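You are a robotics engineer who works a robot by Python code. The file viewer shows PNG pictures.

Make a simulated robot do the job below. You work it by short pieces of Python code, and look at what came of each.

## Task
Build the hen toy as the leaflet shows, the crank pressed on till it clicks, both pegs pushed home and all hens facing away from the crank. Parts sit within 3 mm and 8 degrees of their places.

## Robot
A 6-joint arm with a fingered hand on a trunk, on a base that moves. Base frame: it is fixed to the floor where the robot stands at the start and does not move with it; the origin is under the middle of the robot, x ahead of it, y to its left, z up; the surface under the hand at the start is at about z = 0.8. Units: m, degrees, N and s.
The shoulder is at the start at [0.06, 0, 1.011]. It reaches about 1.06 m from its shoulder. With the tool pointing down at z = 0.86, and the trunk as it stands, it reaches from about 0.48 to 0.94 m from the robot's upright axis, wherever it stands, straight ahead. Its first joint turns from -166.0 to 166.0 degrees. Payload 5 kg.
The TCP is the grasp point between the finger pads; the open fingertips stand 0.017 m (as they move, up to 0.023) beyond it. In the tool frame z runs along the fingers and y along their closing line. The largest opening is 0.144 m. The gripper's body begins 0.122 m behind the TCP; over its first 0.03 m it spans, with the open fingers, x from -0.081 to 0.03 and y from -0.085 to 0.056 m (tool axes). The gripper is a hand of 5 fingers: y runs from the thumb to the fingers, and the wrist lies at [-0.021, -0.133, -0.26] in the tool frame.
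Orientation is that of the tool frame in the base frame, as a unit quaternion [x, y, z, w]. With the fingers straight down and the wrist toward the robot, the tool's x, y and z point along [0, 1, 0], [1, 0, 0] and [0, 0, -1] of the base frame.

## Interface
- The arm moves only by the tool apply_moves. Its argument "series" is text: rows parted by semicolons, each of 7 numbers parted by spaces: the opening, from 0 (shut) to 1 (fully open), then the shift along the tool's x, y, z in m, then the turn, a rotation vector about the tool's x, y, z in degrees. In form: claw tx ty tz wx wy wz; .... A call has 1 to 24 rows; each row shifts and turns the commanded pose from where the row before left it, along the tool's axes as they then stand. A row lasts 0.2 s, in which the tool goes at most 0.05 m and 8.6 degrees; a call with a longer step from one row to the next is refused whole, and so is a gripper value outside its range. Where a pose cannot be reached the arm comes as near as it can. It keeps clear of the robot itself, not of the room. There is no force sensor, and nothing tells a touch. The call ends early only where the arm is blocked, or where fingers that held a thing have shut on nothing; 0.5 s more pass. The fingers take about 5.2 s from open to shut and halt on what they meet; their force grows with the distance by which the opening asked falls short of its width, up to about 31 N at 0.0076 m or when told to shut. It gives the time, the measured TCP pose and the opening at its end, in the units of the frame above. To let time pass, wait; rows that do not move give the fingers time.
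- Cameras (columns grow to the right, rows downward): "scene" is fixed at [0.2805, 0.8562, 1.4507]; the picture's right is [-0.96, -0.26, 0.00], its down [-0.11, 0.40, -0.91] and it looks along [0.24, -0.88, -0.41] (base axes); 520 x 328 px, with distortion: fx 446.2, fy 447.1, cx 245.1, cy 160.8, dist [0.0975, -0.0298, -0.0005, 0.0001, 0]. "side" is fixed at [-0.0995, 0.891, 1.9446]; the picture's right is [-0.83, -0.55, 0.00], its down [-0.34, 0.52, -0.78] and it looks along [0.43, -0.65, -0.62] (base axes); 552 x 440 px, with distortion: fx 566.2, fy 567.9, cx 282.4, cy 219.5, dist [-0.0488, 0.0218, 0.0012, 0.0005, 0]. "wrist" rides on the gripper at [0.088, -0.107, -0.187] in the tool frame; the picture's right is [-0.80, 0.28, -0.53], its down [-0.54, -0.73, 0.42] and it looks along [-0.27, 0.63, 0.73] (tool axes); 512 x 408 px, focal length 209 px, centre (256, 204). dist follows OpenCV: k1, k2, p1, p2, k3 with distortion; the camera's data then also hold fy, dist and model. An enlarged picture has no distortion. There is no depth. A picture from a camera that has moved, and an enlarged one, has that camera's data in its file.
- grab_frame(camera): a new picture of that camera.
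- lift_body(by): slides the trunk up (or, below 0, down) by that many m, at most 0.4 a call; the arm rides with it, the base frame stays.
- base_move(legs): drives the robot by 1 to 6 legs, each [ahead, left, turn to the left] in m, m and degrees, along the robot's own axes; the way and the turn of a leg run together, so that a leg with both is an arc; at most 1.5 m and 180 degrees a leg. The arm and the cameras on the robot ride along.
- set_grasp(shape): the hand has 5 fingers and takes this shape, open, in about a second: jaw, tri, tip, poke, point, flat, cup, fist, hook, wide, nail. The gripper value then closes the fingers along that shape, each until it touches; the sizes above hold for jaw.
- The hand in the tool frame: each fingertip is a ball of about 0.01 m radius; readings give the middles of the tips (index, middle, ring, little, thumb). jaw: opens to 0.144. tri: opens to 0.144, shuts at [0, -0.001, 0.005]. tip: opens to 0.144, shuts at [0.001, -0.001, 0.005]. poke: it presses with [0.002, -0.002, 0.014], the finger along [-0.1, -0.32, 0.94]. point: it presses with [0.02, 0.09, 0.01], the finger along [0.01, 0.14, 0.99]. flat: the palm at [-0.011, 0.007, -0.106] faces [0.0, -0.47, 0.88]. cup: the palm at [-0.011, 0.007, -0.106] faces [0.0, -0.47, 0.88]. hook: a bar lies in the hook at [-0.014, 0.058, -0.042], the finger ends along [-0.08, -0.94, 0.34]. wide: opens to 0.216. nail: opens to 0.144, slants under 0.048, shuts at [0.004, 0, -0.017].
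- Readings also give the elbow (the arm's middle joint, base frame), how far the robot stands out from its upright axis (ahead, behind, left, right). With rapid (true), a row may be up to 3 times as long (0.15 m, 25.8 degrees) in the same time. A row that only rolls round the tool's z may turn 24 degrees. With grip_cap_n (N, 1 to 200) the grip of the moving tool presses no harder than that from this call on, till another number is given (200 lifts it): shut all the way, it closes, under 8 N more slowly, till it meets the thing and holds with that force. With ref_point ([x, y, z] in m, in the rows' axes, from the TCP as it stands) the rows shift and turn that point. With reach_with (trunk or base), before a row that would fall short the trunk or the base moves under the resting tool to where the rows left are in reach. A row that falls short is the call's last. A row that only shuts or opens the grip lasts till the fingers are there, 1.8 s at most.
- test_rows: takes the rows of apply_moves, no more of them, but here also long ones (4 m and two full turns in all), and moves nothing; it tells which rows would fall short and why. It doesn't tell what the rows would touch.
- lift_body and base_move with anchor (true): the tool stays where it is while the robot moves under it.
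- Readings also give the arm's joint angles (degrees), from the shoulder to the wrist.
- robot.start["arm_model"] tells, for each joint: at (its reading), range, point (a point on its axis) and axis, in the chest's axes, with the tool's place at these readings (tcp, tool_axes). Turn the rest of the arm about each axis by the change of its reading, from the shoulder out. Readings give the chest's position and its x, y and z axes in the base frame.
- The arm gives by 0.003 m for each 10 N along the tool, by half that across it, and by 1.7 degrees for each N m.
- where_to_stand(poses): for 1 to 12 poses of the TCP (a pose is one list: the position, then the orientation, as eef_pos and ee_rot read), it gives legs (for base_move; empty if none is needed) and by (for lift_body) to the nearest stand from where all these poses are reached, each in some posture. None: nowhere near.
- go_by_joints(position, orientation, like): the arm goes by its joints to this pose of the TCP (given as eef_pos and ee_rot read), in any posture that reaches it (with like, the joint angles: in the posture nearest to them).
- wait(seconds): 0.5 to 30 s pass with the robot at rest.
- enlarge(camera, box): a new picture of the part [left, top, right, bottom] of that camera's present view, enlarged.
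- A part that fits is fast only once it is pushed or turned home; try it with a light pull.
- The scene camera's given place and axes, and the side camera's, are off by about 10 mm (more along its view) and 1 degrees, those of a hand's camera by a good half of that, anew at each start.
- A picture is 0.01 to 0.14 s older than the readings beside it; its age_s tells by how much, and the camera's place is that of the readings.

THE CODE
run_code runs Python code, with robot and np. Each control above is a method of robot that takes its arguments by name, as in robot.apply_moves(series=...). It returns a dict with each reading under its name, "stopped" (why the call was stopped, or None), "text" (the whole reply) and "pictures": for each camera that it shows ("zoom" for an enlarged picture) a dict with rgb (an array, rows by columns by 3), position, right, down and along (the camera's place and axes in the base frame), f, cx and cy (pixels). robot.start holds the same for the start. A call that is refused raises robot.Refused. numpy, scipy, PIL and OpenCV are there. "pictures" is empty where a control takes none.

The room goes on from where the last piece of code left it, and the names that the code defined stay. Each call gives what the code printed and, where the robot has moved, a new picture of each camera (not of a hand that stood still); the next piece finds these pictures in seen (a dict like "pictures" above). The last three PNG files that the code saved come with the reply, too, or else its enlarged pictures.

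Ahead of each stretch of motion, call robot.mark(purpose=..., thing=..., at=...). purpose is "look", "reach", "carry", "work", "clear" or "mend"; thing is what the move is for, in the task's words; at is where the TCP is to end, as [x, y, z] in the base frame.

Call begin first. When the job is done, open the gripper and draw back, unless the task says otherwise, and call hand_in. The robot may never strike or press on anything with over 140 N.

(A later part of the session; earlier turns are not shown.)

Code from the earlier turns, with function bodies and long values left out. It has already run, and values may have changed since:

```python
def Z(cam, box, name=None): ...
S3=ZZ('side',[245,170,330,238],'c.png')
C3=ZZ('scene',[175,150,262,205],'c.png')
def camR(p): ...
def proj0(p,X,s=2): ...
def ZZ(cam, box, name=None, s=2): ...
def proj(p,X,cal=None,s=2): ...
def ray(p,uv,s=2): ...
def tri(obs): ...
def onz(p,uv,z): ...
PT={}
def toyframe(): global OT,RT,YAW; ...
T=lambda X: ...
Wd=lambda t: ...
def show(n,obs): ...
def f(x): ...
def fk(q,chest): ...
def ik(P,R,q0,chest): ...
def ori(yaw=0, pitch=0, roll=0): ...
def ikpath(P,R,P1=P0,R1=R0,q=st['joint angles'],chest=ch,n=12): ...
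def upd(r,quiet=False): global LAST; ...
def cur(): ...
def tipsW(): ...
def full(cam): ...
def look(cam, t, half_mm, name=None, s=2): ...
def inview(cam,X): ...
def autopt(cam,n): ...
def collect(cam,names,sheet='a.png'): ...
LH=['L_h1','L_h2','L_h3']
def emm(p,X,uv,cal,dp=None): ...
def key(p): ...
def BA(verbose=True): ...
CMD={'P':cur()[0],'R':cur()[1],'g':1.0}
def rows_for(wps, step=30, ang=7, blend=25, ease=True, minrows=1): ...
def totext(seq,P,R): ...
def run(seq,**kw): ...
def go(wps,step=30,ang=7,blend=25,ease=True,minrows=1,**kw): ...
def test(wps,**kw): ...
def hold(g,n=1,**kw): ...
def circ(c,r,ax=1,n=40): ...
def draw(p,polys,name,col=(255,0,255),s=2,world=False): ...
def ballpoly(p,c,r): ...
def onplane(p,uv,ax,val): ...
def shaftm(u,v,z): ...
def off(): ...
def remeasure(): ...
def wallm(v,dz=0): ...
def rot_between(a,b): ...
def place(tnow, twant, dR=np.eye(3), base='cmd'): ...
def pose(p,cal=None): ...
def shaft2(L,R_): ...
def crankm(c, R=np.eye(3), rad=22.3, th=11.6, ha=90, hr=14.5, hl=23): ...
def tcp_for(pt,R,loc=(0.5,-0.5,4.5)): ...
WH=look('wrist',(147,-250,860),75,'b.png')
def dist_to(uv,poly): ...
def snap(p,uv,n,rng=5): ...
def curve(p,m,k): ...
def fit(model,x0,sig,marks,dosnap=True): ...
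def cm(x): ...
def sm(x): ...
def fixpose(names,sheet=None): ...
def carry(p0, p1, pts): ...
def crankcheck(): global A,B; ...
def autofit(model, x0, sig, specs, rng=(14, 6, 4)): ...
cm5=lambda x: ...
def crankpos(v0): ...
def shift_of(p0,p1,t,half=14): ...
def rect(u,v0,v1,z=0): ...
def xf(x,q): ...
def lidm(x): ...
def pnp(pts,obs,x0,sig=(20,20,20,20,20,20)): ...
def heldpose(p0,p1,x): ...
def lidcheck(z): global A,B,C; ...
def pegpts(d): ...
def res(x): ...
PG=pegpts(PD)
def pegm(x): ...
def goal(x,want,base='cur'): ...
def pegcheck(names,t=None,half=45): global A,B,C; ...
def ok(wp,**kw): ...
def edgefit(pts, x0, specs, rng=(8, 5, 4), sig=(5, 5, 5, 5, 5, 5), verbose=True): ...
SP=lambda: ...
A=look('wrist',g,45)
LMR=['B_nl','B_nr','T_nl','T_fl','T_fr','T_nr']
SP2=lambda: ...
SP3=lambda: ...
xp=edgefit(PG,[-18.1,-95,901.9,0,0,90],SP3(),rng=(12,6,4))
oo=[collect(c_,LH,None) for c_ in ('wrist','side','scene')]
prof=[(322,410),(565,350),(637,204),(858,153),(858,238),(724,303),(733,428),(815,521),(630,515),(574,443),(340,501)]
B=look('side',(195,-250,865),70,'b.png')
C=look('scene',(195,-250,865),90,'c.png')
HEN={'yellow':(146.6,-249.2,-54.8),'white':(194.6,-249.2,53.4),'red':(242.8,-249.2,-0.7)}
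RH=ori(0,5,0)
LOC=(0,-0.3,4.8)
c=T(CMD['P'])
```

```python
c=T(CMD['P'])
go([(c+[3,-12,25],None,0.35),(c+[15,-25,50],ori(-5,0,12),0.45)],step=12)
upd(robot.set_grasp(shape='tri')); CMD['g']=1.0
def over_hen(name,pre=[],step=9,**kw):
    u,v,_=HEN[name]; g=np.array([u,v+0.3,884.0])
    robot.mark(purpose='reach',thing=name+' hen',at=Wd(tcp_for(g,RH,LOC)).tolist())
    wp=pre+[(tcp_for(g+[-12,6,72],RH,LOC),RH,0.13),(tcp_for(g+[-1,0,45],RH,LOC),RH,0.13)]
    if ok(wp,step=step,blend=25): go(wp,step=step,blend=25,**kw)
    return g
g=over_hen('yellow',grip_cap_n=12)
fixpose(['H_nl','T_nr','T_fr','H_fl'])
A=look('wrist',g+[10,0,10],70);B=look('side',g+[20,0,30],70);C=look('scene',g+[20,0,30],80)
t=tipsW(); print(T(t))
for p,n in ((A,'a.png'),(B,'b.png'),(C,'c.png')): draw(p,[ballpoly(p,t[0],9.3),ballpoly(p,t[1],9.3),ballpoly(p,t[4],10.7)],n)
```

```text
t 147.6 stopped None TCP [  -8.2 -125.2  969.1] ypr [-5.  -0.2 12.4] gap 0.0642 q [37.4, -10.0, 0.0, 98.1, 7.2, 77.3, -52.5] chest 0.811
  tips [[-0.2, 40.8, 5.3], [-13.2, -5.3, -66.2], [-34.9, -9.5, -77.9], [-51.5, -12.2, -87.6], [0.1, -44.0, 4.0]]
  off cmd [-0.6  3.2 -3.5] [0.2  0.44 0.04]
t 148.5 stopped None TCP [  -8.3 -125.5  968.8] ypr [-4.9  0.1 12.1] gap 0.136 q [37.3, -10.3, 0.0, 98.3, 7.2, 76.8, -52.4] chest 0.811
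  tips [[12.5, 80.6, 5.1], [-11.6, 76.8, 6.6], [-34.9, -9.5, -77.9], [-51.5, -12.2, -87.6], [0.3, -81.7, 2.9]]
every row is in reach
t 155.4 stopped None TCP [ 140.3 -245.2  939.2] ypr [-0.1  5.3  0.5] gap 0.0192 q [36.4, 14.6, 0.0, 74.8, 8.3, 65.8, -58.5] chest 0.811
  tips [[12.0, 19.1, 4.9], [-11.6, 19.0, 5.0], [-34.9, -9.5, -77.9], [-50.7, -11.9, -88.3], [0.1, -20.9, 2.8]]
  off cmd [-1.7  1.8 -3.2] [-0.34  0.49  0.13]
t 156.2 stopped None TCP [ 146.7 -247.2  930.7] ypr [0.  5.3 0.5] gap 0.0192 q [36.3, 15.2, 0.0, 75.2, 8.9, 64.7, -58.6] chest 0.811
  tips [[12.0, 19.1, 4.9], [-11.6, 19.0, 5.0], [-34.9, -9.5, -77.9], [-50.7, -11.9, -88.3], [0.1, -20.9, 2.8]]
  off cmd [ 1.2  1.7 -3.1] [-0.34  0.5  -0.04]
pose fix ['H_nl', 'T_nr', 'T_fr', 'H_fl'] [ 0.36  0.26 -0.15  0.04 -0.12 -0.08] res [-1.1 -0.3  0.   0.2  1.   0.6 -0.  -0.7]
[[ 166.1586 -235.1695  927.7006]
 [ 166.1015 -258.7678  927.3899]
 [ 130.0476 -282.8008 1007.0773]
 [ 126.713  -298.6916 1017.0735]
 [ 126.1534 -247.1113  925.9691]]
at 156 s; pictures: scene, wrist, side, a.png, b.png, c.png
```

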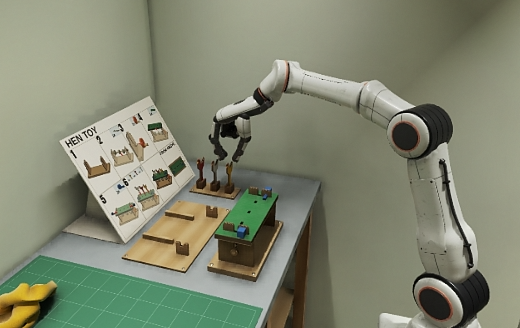

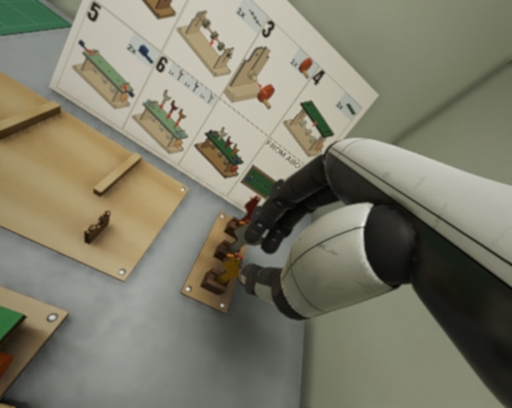

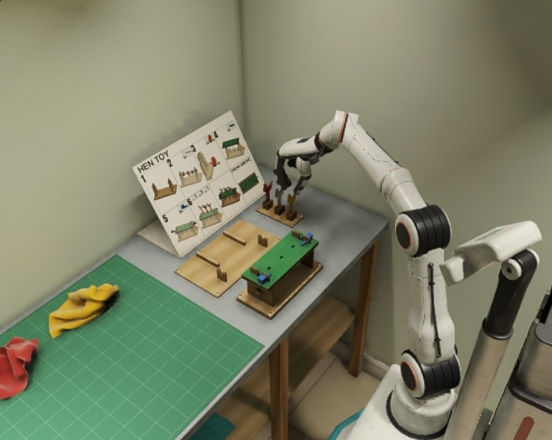

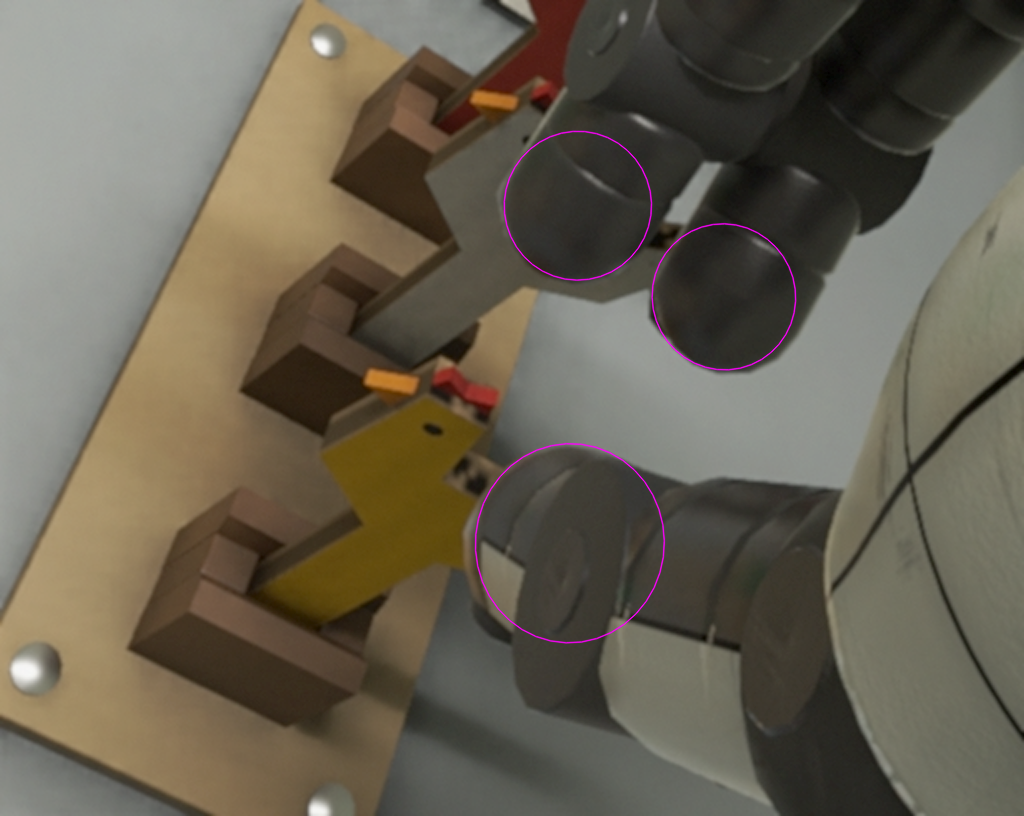

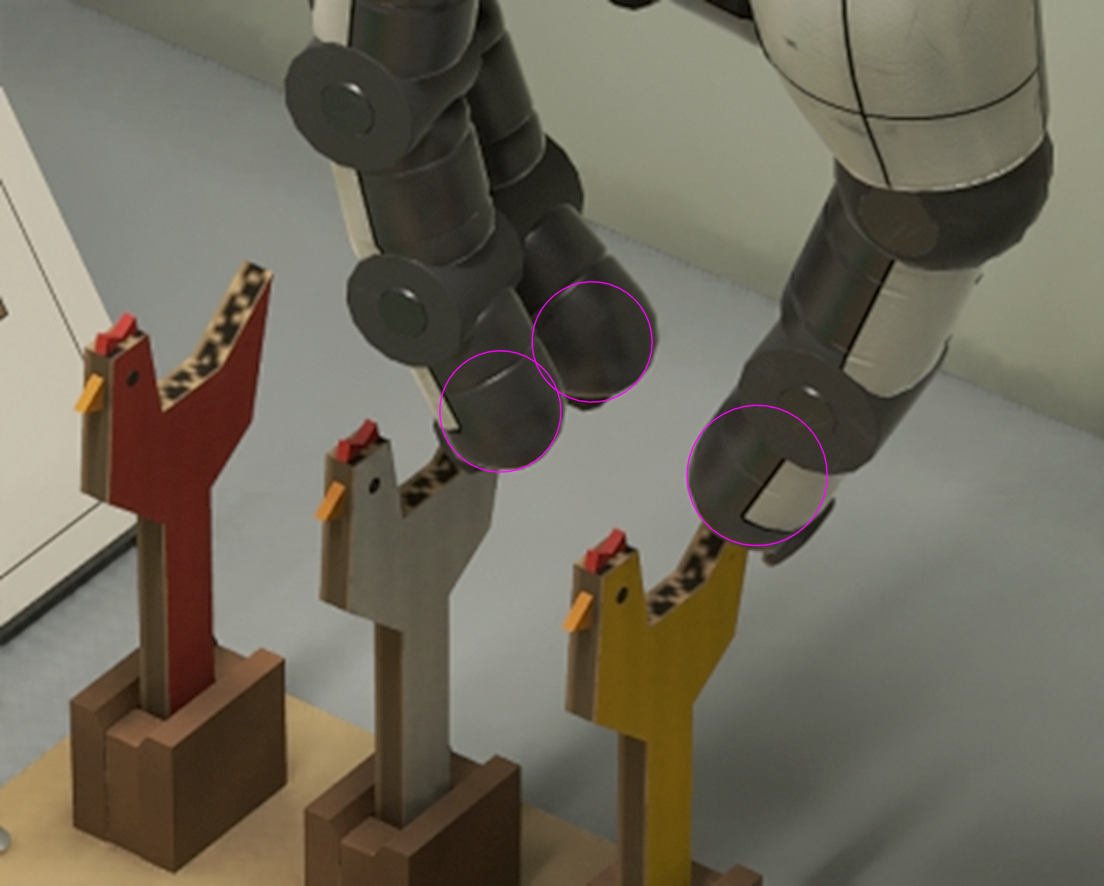

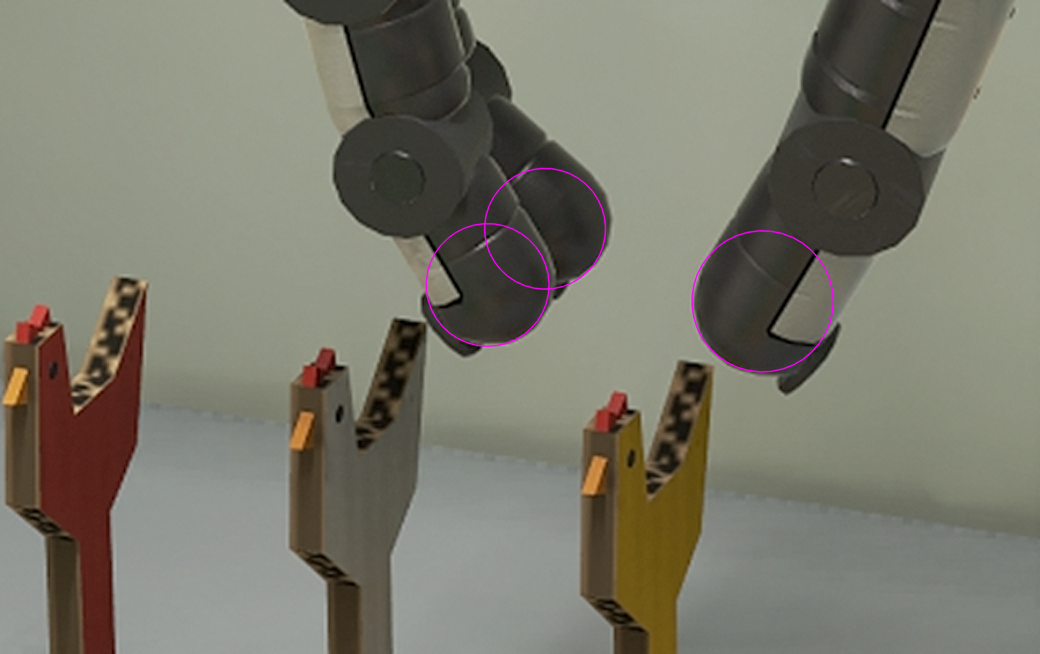

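```python
def grab_hen(name):
    u,v,_=HEN[name]; P,R=cur(); now=T(P+R@np.array([0,-0.3,4.2])/1000)
    d=np.array([u-0.3,v+0.6,884])-now; c=T(CMD['P']); print('d',d)
    go([(c+[d[0],d[1],-12],None,None),(c+d,None,None)],step=7,blend=5); print(T(tipsW()[[0,1,4]]))
    hold(0,1,grip_cap_n=12); print(T(tipsW()[[0,1,4]]))
grab_hen('yellow')
A=look('wrist',g+[0,0,-15],60,'a.png');B=look('side',g+[10,0,-10],70,'b.png');C=look('scene',g+[10,0,-10],80,'c.png')
```

```text
d [ -0.4945  -1.4132 -42.4905]
t 158.0 stopped None TCP [ 143.4 -248.4  888.1] ypr [-0.1  5.3  0.5] gap 0.0192 q [36.5, 14.8, 0.0, 81.7, 13.3, 58.3, -60.4] chest 0.8109
  tips [[12.0, 19.1, 4.9], [-11.6, 19.0, 5.0], [-34.9, -9.5, -77.9], [-50.7, -11.9, -88.3], [0.1, -20.9, 2.8]]
  off cmd [-1.6  1.9 -3.2] [-0.34  0.49  0.13]
[[ 162.8626 -236.4372  885.1019]
 [ 162.7388 -260.0352  884.7881]
 [ 122.8238 -248.2658  883.3695]]
t 159.5 stopped None TCP [ 143.4 -248.6  888.4] ypr [-0.1  5.3  0.5] gap 0.0028 q [36.5, 14.8, 0.0, 81.7, 13.2, 58.3, -60.4] chest 0.811
  tips [[12.9, 12.5, 6.0], [-13.1, 10.3, 5.3], [-34.6, -9.7, -86.7], [-51.2, -10.9, -94.7], [0.5, -10.5, 3.6]]
  off cmd [-1.6  1.7 -2.9] [-0.34  0.49  0.13]
[[ 156.4075 -235.7128  883.7007]
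 [ 154.115  -261.7129  883.9673]
 [ 133.2664 -248.0817  883.8436]]
at 160 s; pictures: scene, wrist, side, a.png, b.png, c.png
```

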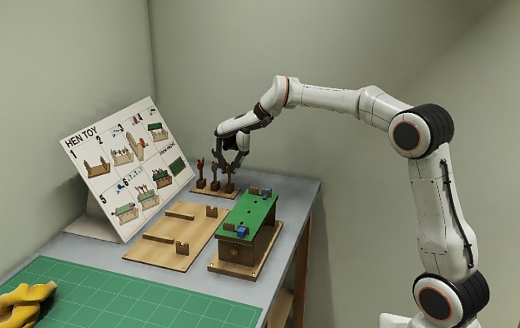

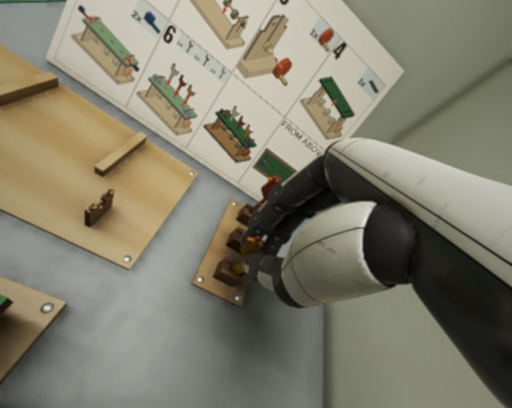

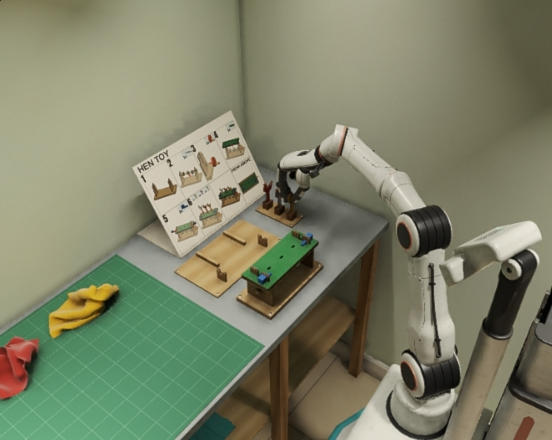

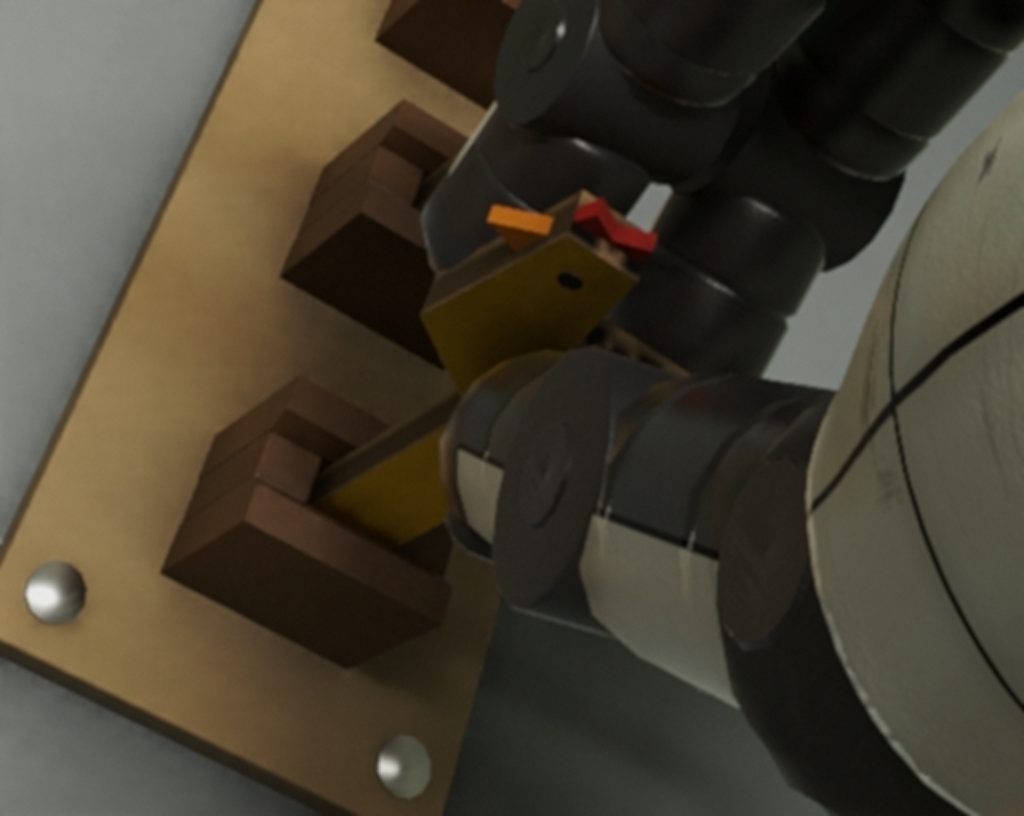

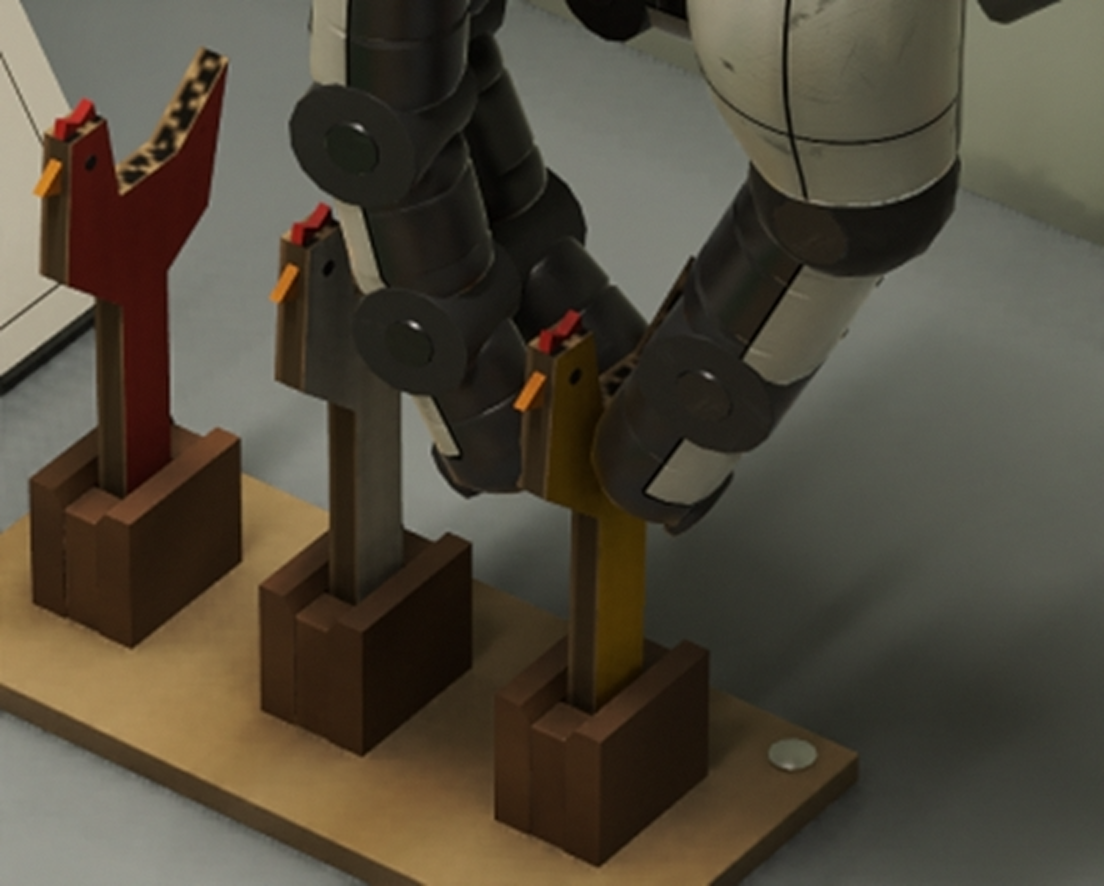

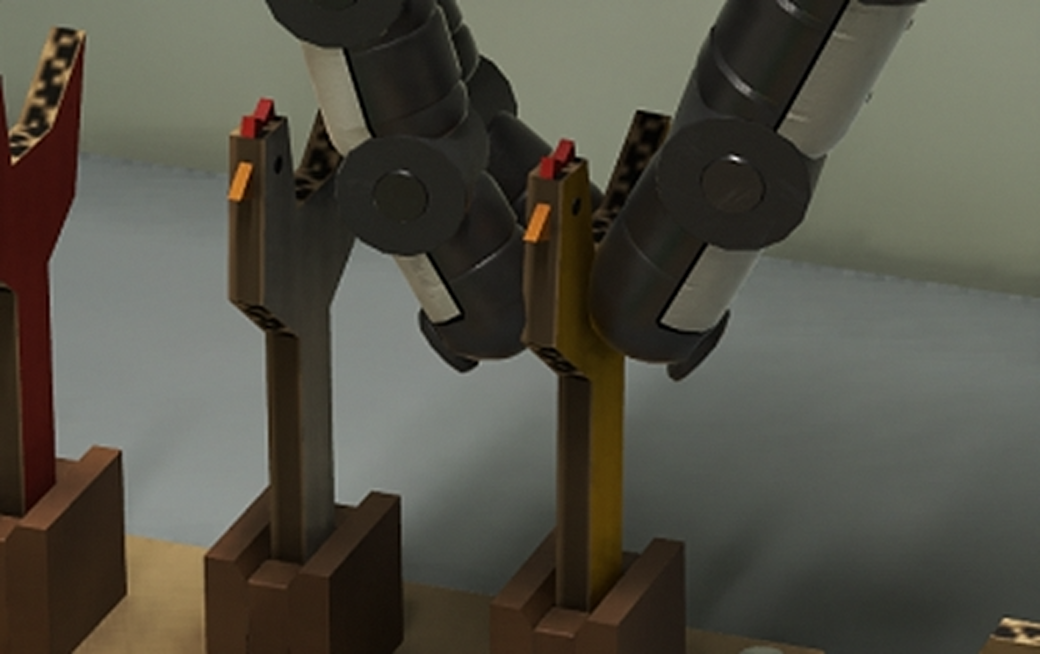

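```python
print(CMD, cur())
```

```text
{'P': array([ 0.654 , -0.3114,  0.8913]), 'R': array([[ 0.0633,  0.9942,  0.087 ],
       [ 0.998 , -0.063 , -0.0055],
       [-0.    ,  0.0872, -0.9962]]), 'g': 0} (array([ 0.6525, -0.3096,  0.8884]), array([[ 0.0647,  0.9935,  0.0934],
       [ 0.9979, -0.0652,  0.0026],
       [ 0.0087,  0.093 , -0.9956]]))
at 160 s; pictures: none, as the robot has not moved
```

```python
y0s=look('scene',(146,-249,865),60,'a.png'); y0d=look('side',(146,-249,865),60,'b.png'); y0w=look('wrist',(146,-249,860),75,'c.png')
```

```text
at 160 s; pictures: a.png, b.png, c.png
```

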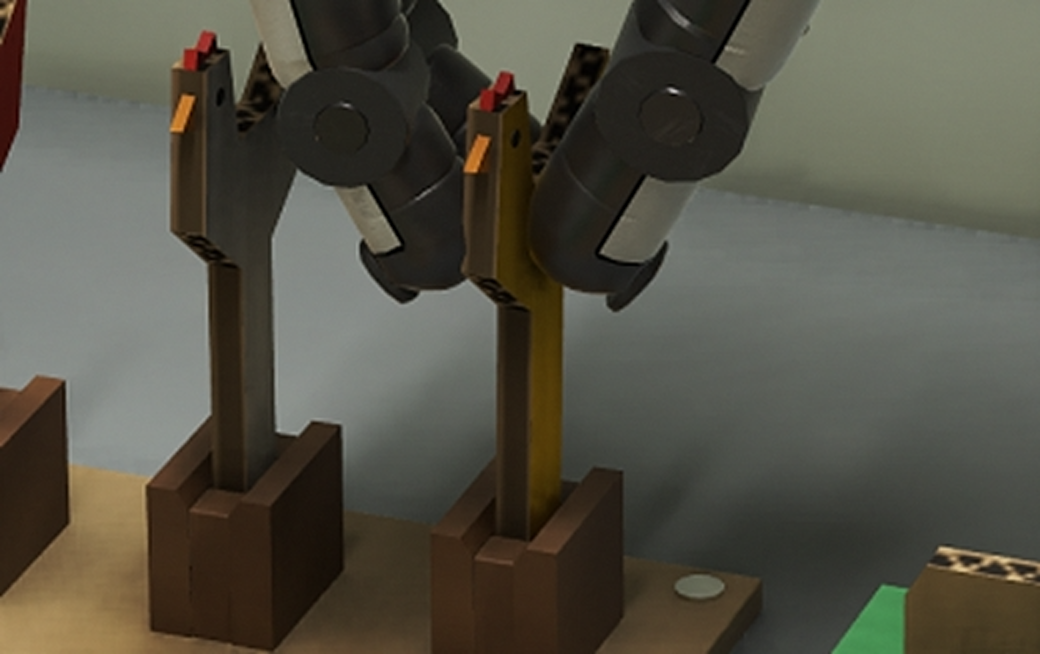

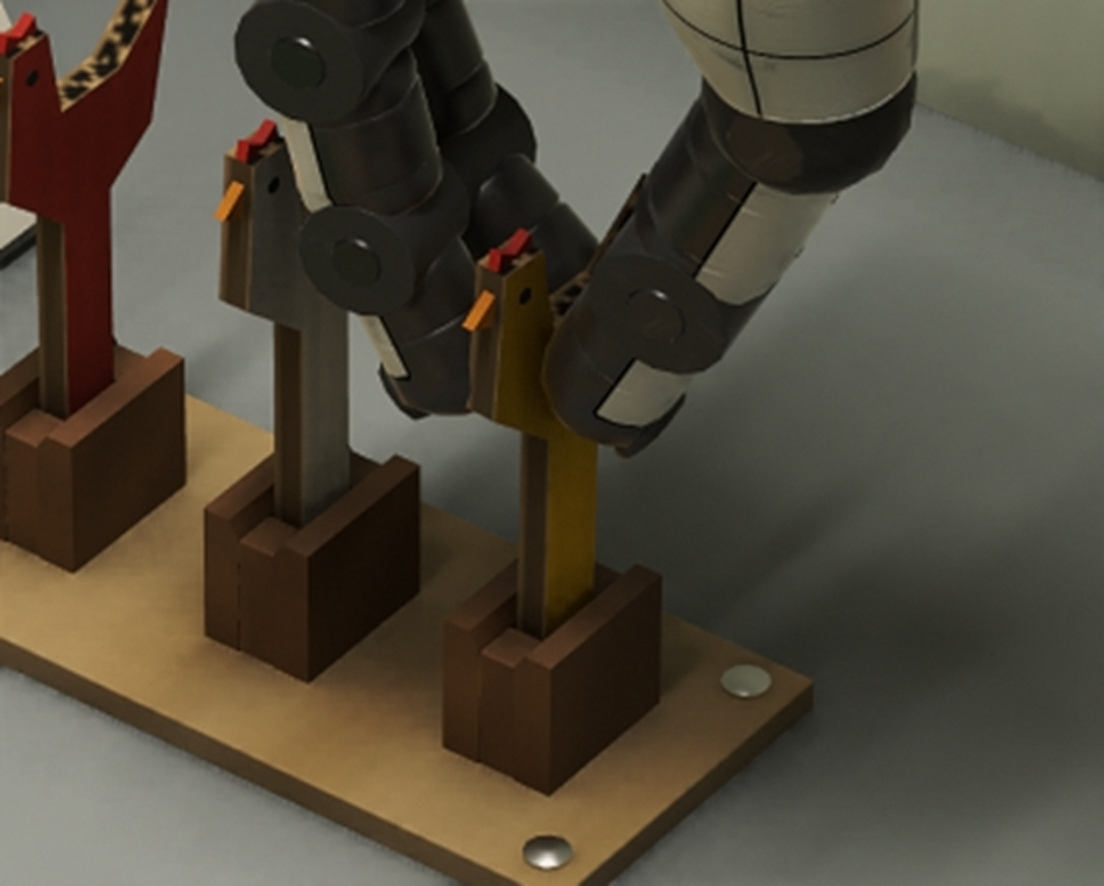

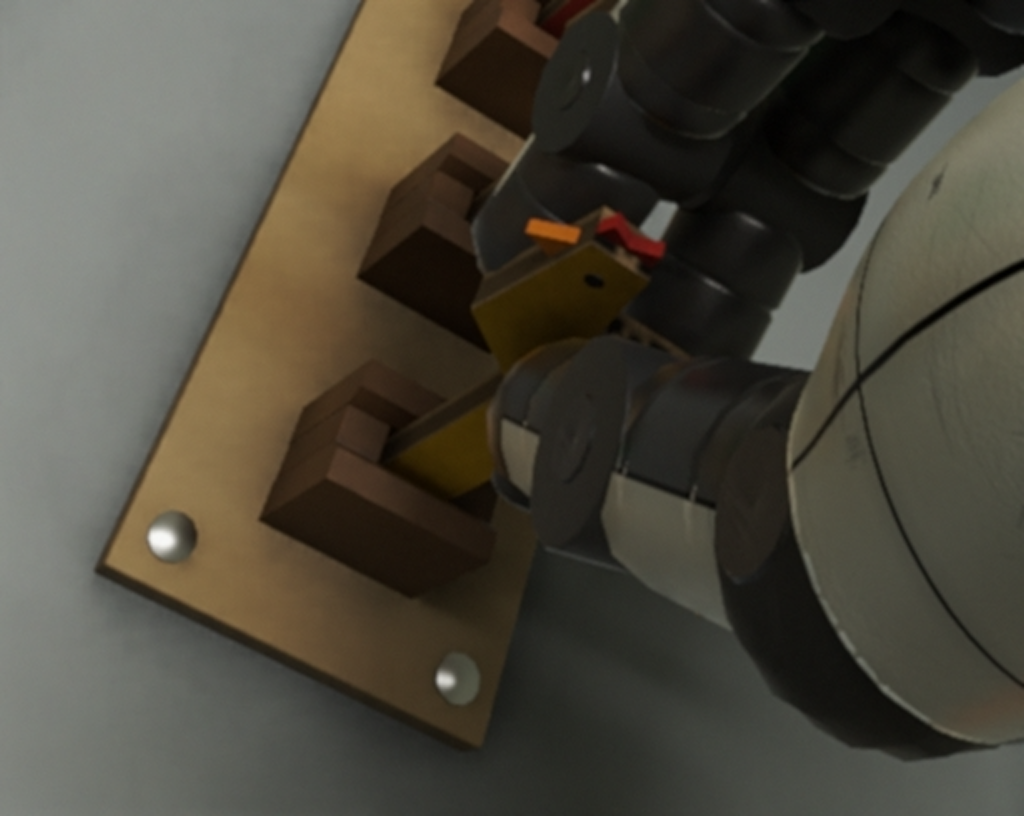

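```python
robot.mark(purpose='carry',thing='yellow hen',at=Wd([-0.6,-54.8,950]).tolist())
c=T(CMD['P'])
wp=[(c+[0.8,0,8],None,None),(c+[0.8,0,40],None,None),(c+[-3,2,60],None,None)]
if ok(wp,step=7,blend=8): go(wp,step=7,blend=8)
t=T(cur()[0])+[0,0,-35]
y1s=look('scene',t,95,'a.png'); y1d=look('side',t,70,'b.png'); y1w=look('wrist',t,75,'c.png')
```

```text
every row is in reach
t 162.0 stopped None TCP [ 142.5 -245.7  947.5] ypr [-0.1  5.3  0.3] gap 0.0016 q [36.4, 14.8, 0.0, 73.3, 7.6, 67.2, -58.3] chest 0.811
  tips [[12.9, 12.5, 6.0], [-12.5, 11.4, 5.0], [-35.9, -5.8, -93.1], [-51.8, -6.7, -101.3], [0.5, -10.5, 3.6]]
  off cmd [ 0.5  2.6 -3.8] [-0.34  0.33  0.12]
at 162 s; pictures: scene, wrist, side, a.png, b.png, c.png
```

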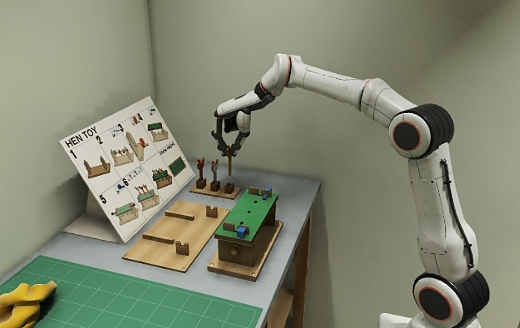

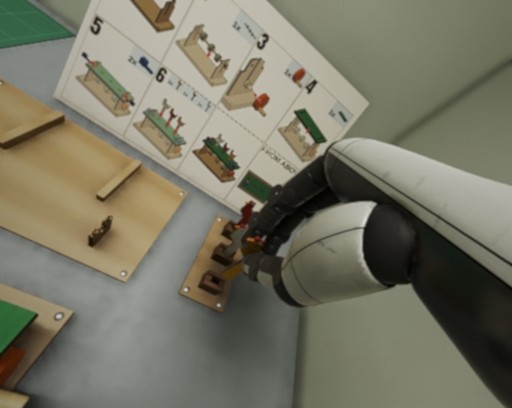

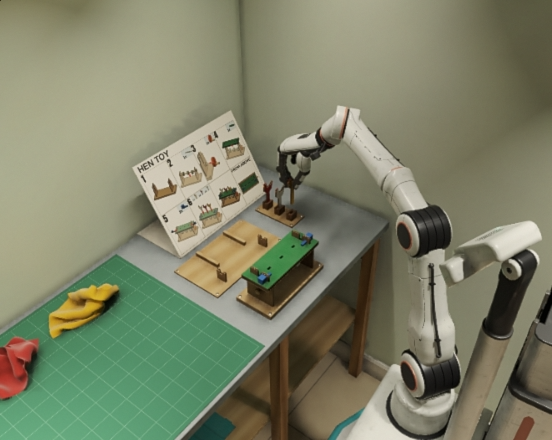

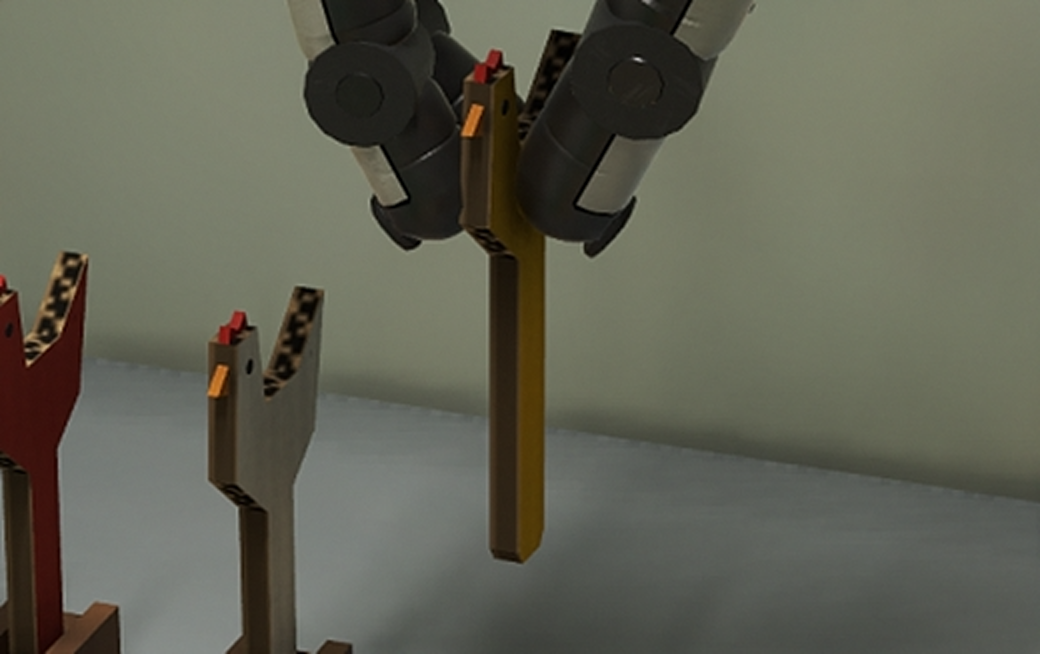

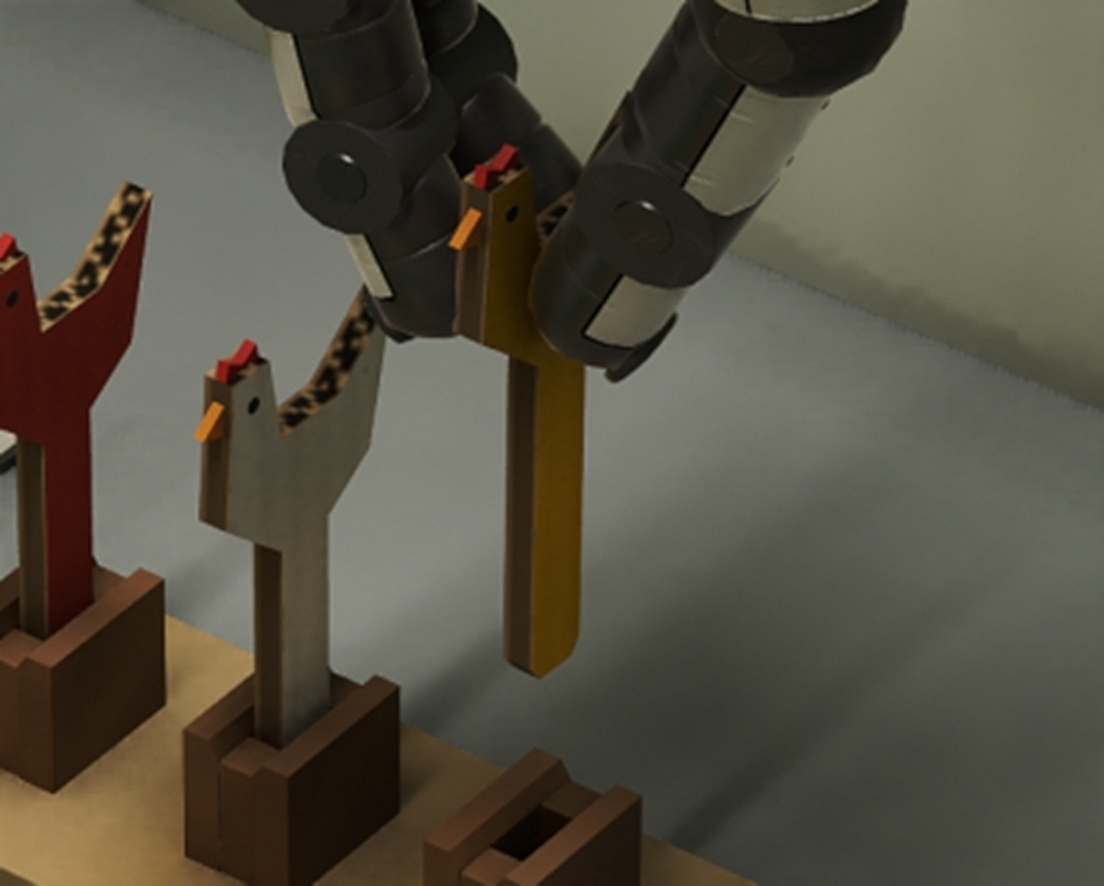

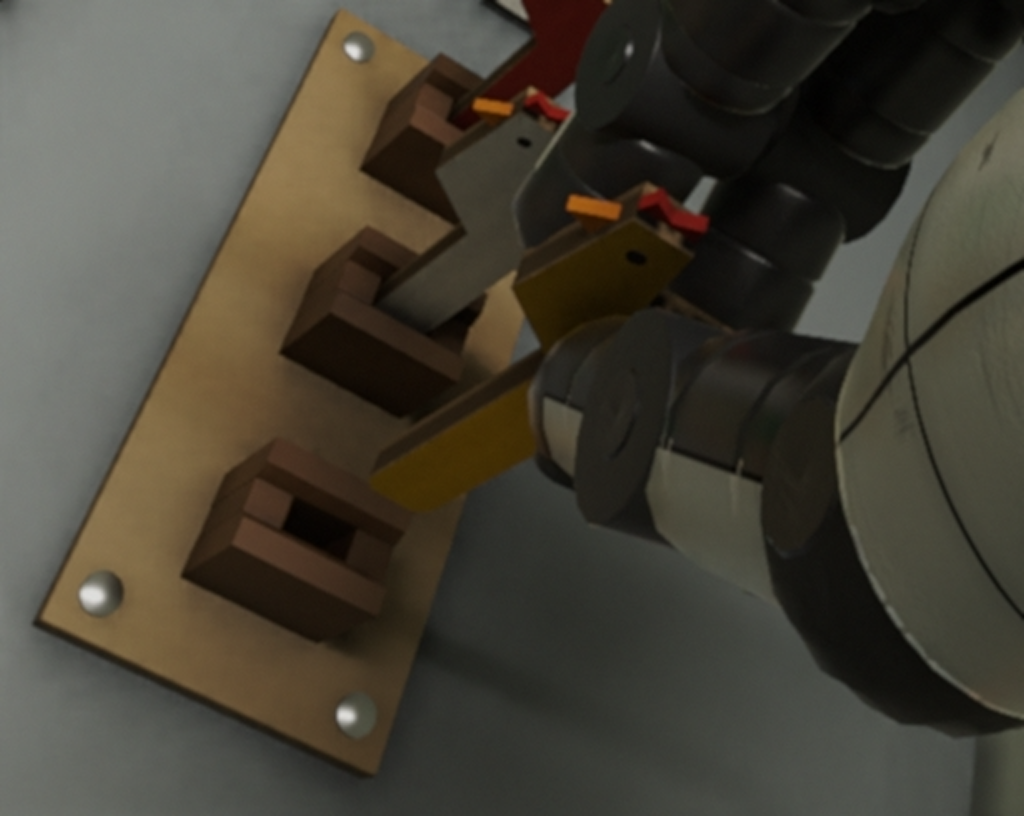

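```python
h=2.75;w=5.9
HP={'a':(-h,w,2.5),'A':(-h,w,62.7),'b':(h,w,2.5),'B':(h,w,62.7),'c':(-h,-w,2.5),'C':(-h,-w,62.7),
    'd':(-h,w-2.3,0),'e':(-h,-w+2.3,0),'f':(h,w-2.3,0),
    'K':(-h,19.1,74.1),'L':(h,19.1,74.1),'M':(-h,17.7,101.3),'N':(h,17.7,101.3),'O':(-h,9,101.3),'E':(-h,13.3,95.3),'P':(-h,5.9,84.5),'Q':(-h,-8.9,84.5),'R':(-h,-23.1,95.2),'S':(-h,-17,69.5)}
def henpoly(x): return [xf(x,[HP[k] for k in s]) for s in ('daAKMOPQRSCced','dfbBLNM','AB','KL','ab')]
fixpose(['H_nl','H_nr','H_fl','T_nr','T_fr'])
xh=pnp(HP,[(y1s,{'A':(517,257),'a':(518,551),'b':(490,549),'M':(490,86),'E':(506,106),'K':(488,228)}),(y1d,{'A':(536,364),'K':(482,345),'M':(490,194),'E':(512,213),'d':(539,678),'e':(571,656)}),(y1w,{'K':(516,287),'M':(636,221),'O':(691,256),'E':(636,257),'a':(371,475)})],[143,-246,866,0,0,0])
for p,n in ((y1s,'a.png'),(y1d,'b.png'),(y1w,'c.png')): draw(p,henpoly(xh),n)
```

```text
pose fix ['H_nl', 'H_nr', 'H_fl', 'T_nr', 'T_fr'] [-0.55  0.77 -0.39  0.13  0.03 -0.05] res [-1.5  0.1 -0.4 -0.4  0.3 -1.  -0.1  0.7  1.1  0.5]
pose [ 144.7  -248.68  866.13   -0.51   -1.24   -4.42] sd [0.17 0.17 0.17 0.1  0.19 1.01] 
res [2.5 6.5 2.4 2.3 3.8 0.4 1.7 3.3 1.9 3.2 1.4 1.3 1.9 2.6 2.5 0.4 2.7]
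at 162 s; pictures: a.png, b.png, c.png
```

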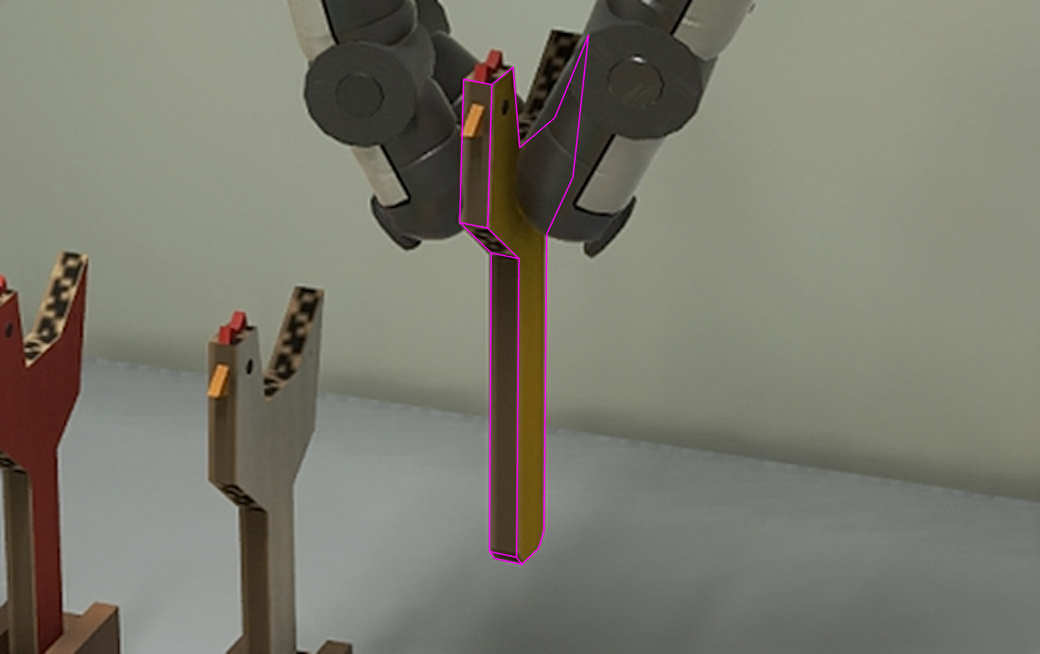

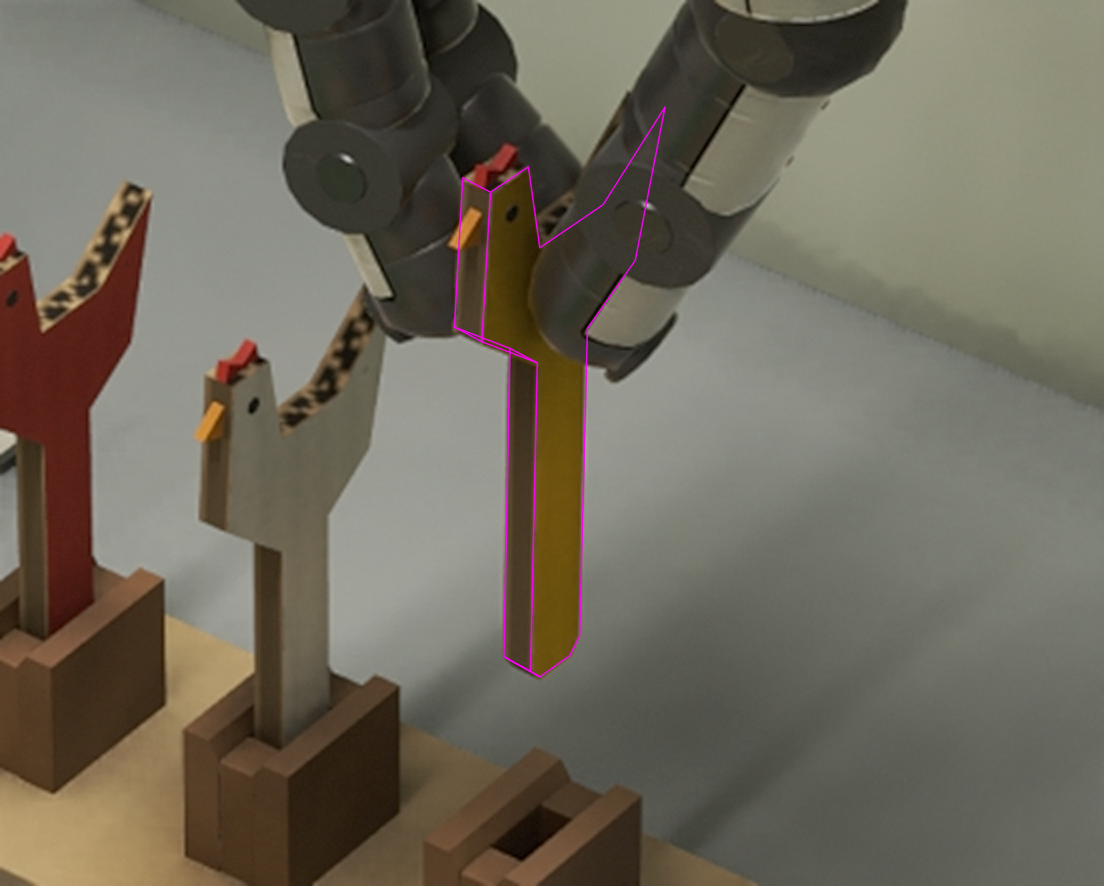

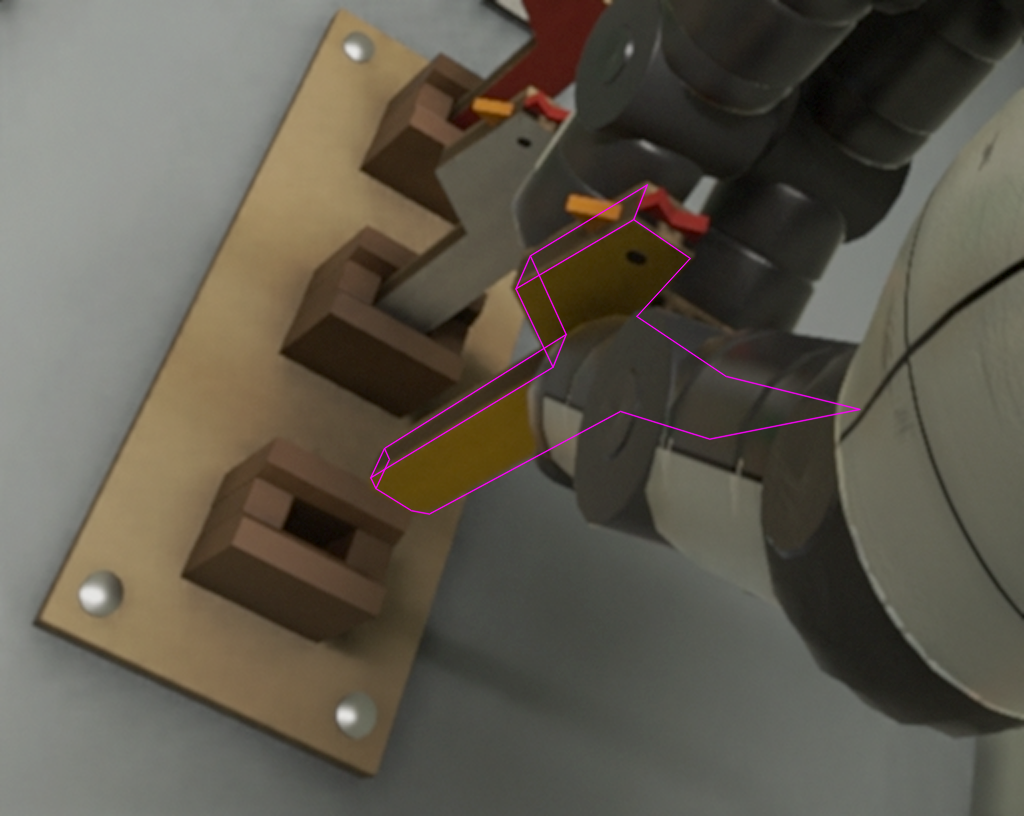

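```python
ES=['aA','bB','cC',('K','M',.1,.5),('L','N',.1,.5),'OP']
EW=[('a','A',.1,.8),('c','C',.1,.5),('K','M',.1,.6),'MO',('K','A',.1,.65),('O','P',.1,.6),'de']
xh=edgefit(HP,xh,[(y1s,ES[:5]+['df','de']),(y1d,['aA','bB',('c','C',.1,.8),('K','M',.1,.5),'de','df']),(y1w,EW)],rng=(6,4,3))
xw=edgefit(HP,xh,[(y1w,EW)],rng=(4,3),sig=(.5,.5,.5,.5,.5,5))
print({k:np.round(T(v),1) for k,v in PT.items() if k.startswith('L_')})
```

```text
edge pose [ 144.39 -247.72  866.5    -0.11   -0.93   -2.4 ] sd [0.25 0.41 0.33 0.25 0.23 0.8 ]
{'sc:aA': -1.9, 'sc:bB': -0.7, 'sc:cC': 0.0, 'sc:KM': 1.0, 'sc:LN': -1.5, 'sc:df': 1.0, 'sc:de': -0.6, 'si:aA': 0.9, 'si:bB': 0.4, 'si:cC': 0.9, 'si:KM': 0.8, 'si:de': 0.8, 'si:df': -0.8, 'wr:aA': -0.6, 'wr:cC': 0.1, 'wr:KM': -0.7, 'wr:MO': -0.2, 'wr:KA': 0.4, 'wr:OP': -0.5, 'wr:de': -0.5}
edge pose [ 144.45 -247.6   866.6    -0.03   -1.19   -3.59] sd [0.45 0.48 0.89 0.33 0.4  2.12]
{'wr:aA': -0.2, 'wr:cC': 0.2, 'wr:KM': -0.2, 'wr:MO': -0.4, 'wr:KA': 0.5, 'wr:OP': -0.4, 'wr:de': -0.2}
{'L_nl': array([180.3, 115.8, 834.6]), 'L_fl': array([268.3, 116.3, 834.6]), 'L_nr': array([ 180.6, -115.4,  834.7]), 'L_fr': array([ 268.1, -115.7,  834.7]), 'L_h1': array([ -0.7,  53.4, 902.5]), 'L_h2': array([ -0.7,  -0.7, 902.3]), 'L_h3': array([ -0.7, -54.8, 902.2])}
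at 162 s; pictures: none, as the robot has not moved
```

```python
xh[5]=-2.7; xh[4]=-1.0
tp,Rg=goal(xh,np.array([-0.6,-54.8,911.5,0,0,0.]),'cmd'); print(tp, off())
c=T(CMD['P'])
wp=[(c+[-20,35,55],None,None),(tp+[55,-35,34],Rg,None),(tp+[0,0,26],Rg,None),(tp,Rg,None)]
if ok(wp,step=17,blend=25): go(wp,step=17,blend=25)
def henlook(v,z=925):
    t=(-0.6,v,z)
    s=look('scene',(-0.6,v,z+20),75,'a.png'); d=look('side',(-0.6,v,z+20),60,'b.png'); w=look('wrist',(-0.6,v,z+20),65,'c.png'); return s,d,w
y2s,y2d,y2w=henlook(-54.8); fixpose(LMR)
x2=heldpose(y1w,y2w,xh); print(x2)
def holepoly(v,z=902.25,u=-0.65): return [[(u-3.25,v-6.28,z),(u-3.25,v+6.28,z),(u+3.25,v+6.28,z),(u+3.25,v-6.28,z),(u-3.25,v-6.28,z)]]
for p,n in ((y2s,'a.png'),(y2d,'b.png'),(y2w,'c.png')): draw(p,henpoly(x2)+holepoly(-54.8),n)
```

```text
[ -1.4933 -55.6682 996.3437] [ 0.5108  2.6273 -3.8174]
every row is in reach
t 166.3 stopped None TCP [ -1.5 -53.9 994.3] ypr [2.4 4.2 0.4] gap 0.0037 q [22.4, -17.9, 0.0, 101.7, -2.1, 68.3, -43.7] chest 0.811
  tips [[11.4, 10.3, 5.0], [-12.0, 10.5, 5.3], [-35.9, -5.8, -93.1], [-51.8, -6.7, -101.3], [0.5, -11.6, 3.8]]
  off cmd [-0.   1.8 -2. ] [-0.21  0.19  0.29]
pose fix ['B_nl', 'B_nr', 'T_nl', 'T_fl'] [-0.34 -0.55 -0.21 -0.09  0.   -0.08] res [-0.   0.9 -0.3 -0.3  0.  -0.2  0.5 -0. ]
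[ -1.0906 -56.0503 912.5556  -0.2214   0.0261  -0.172 ]
at 166 s; pictures: scene, wrist, side, a.png, b.png, c.png
```

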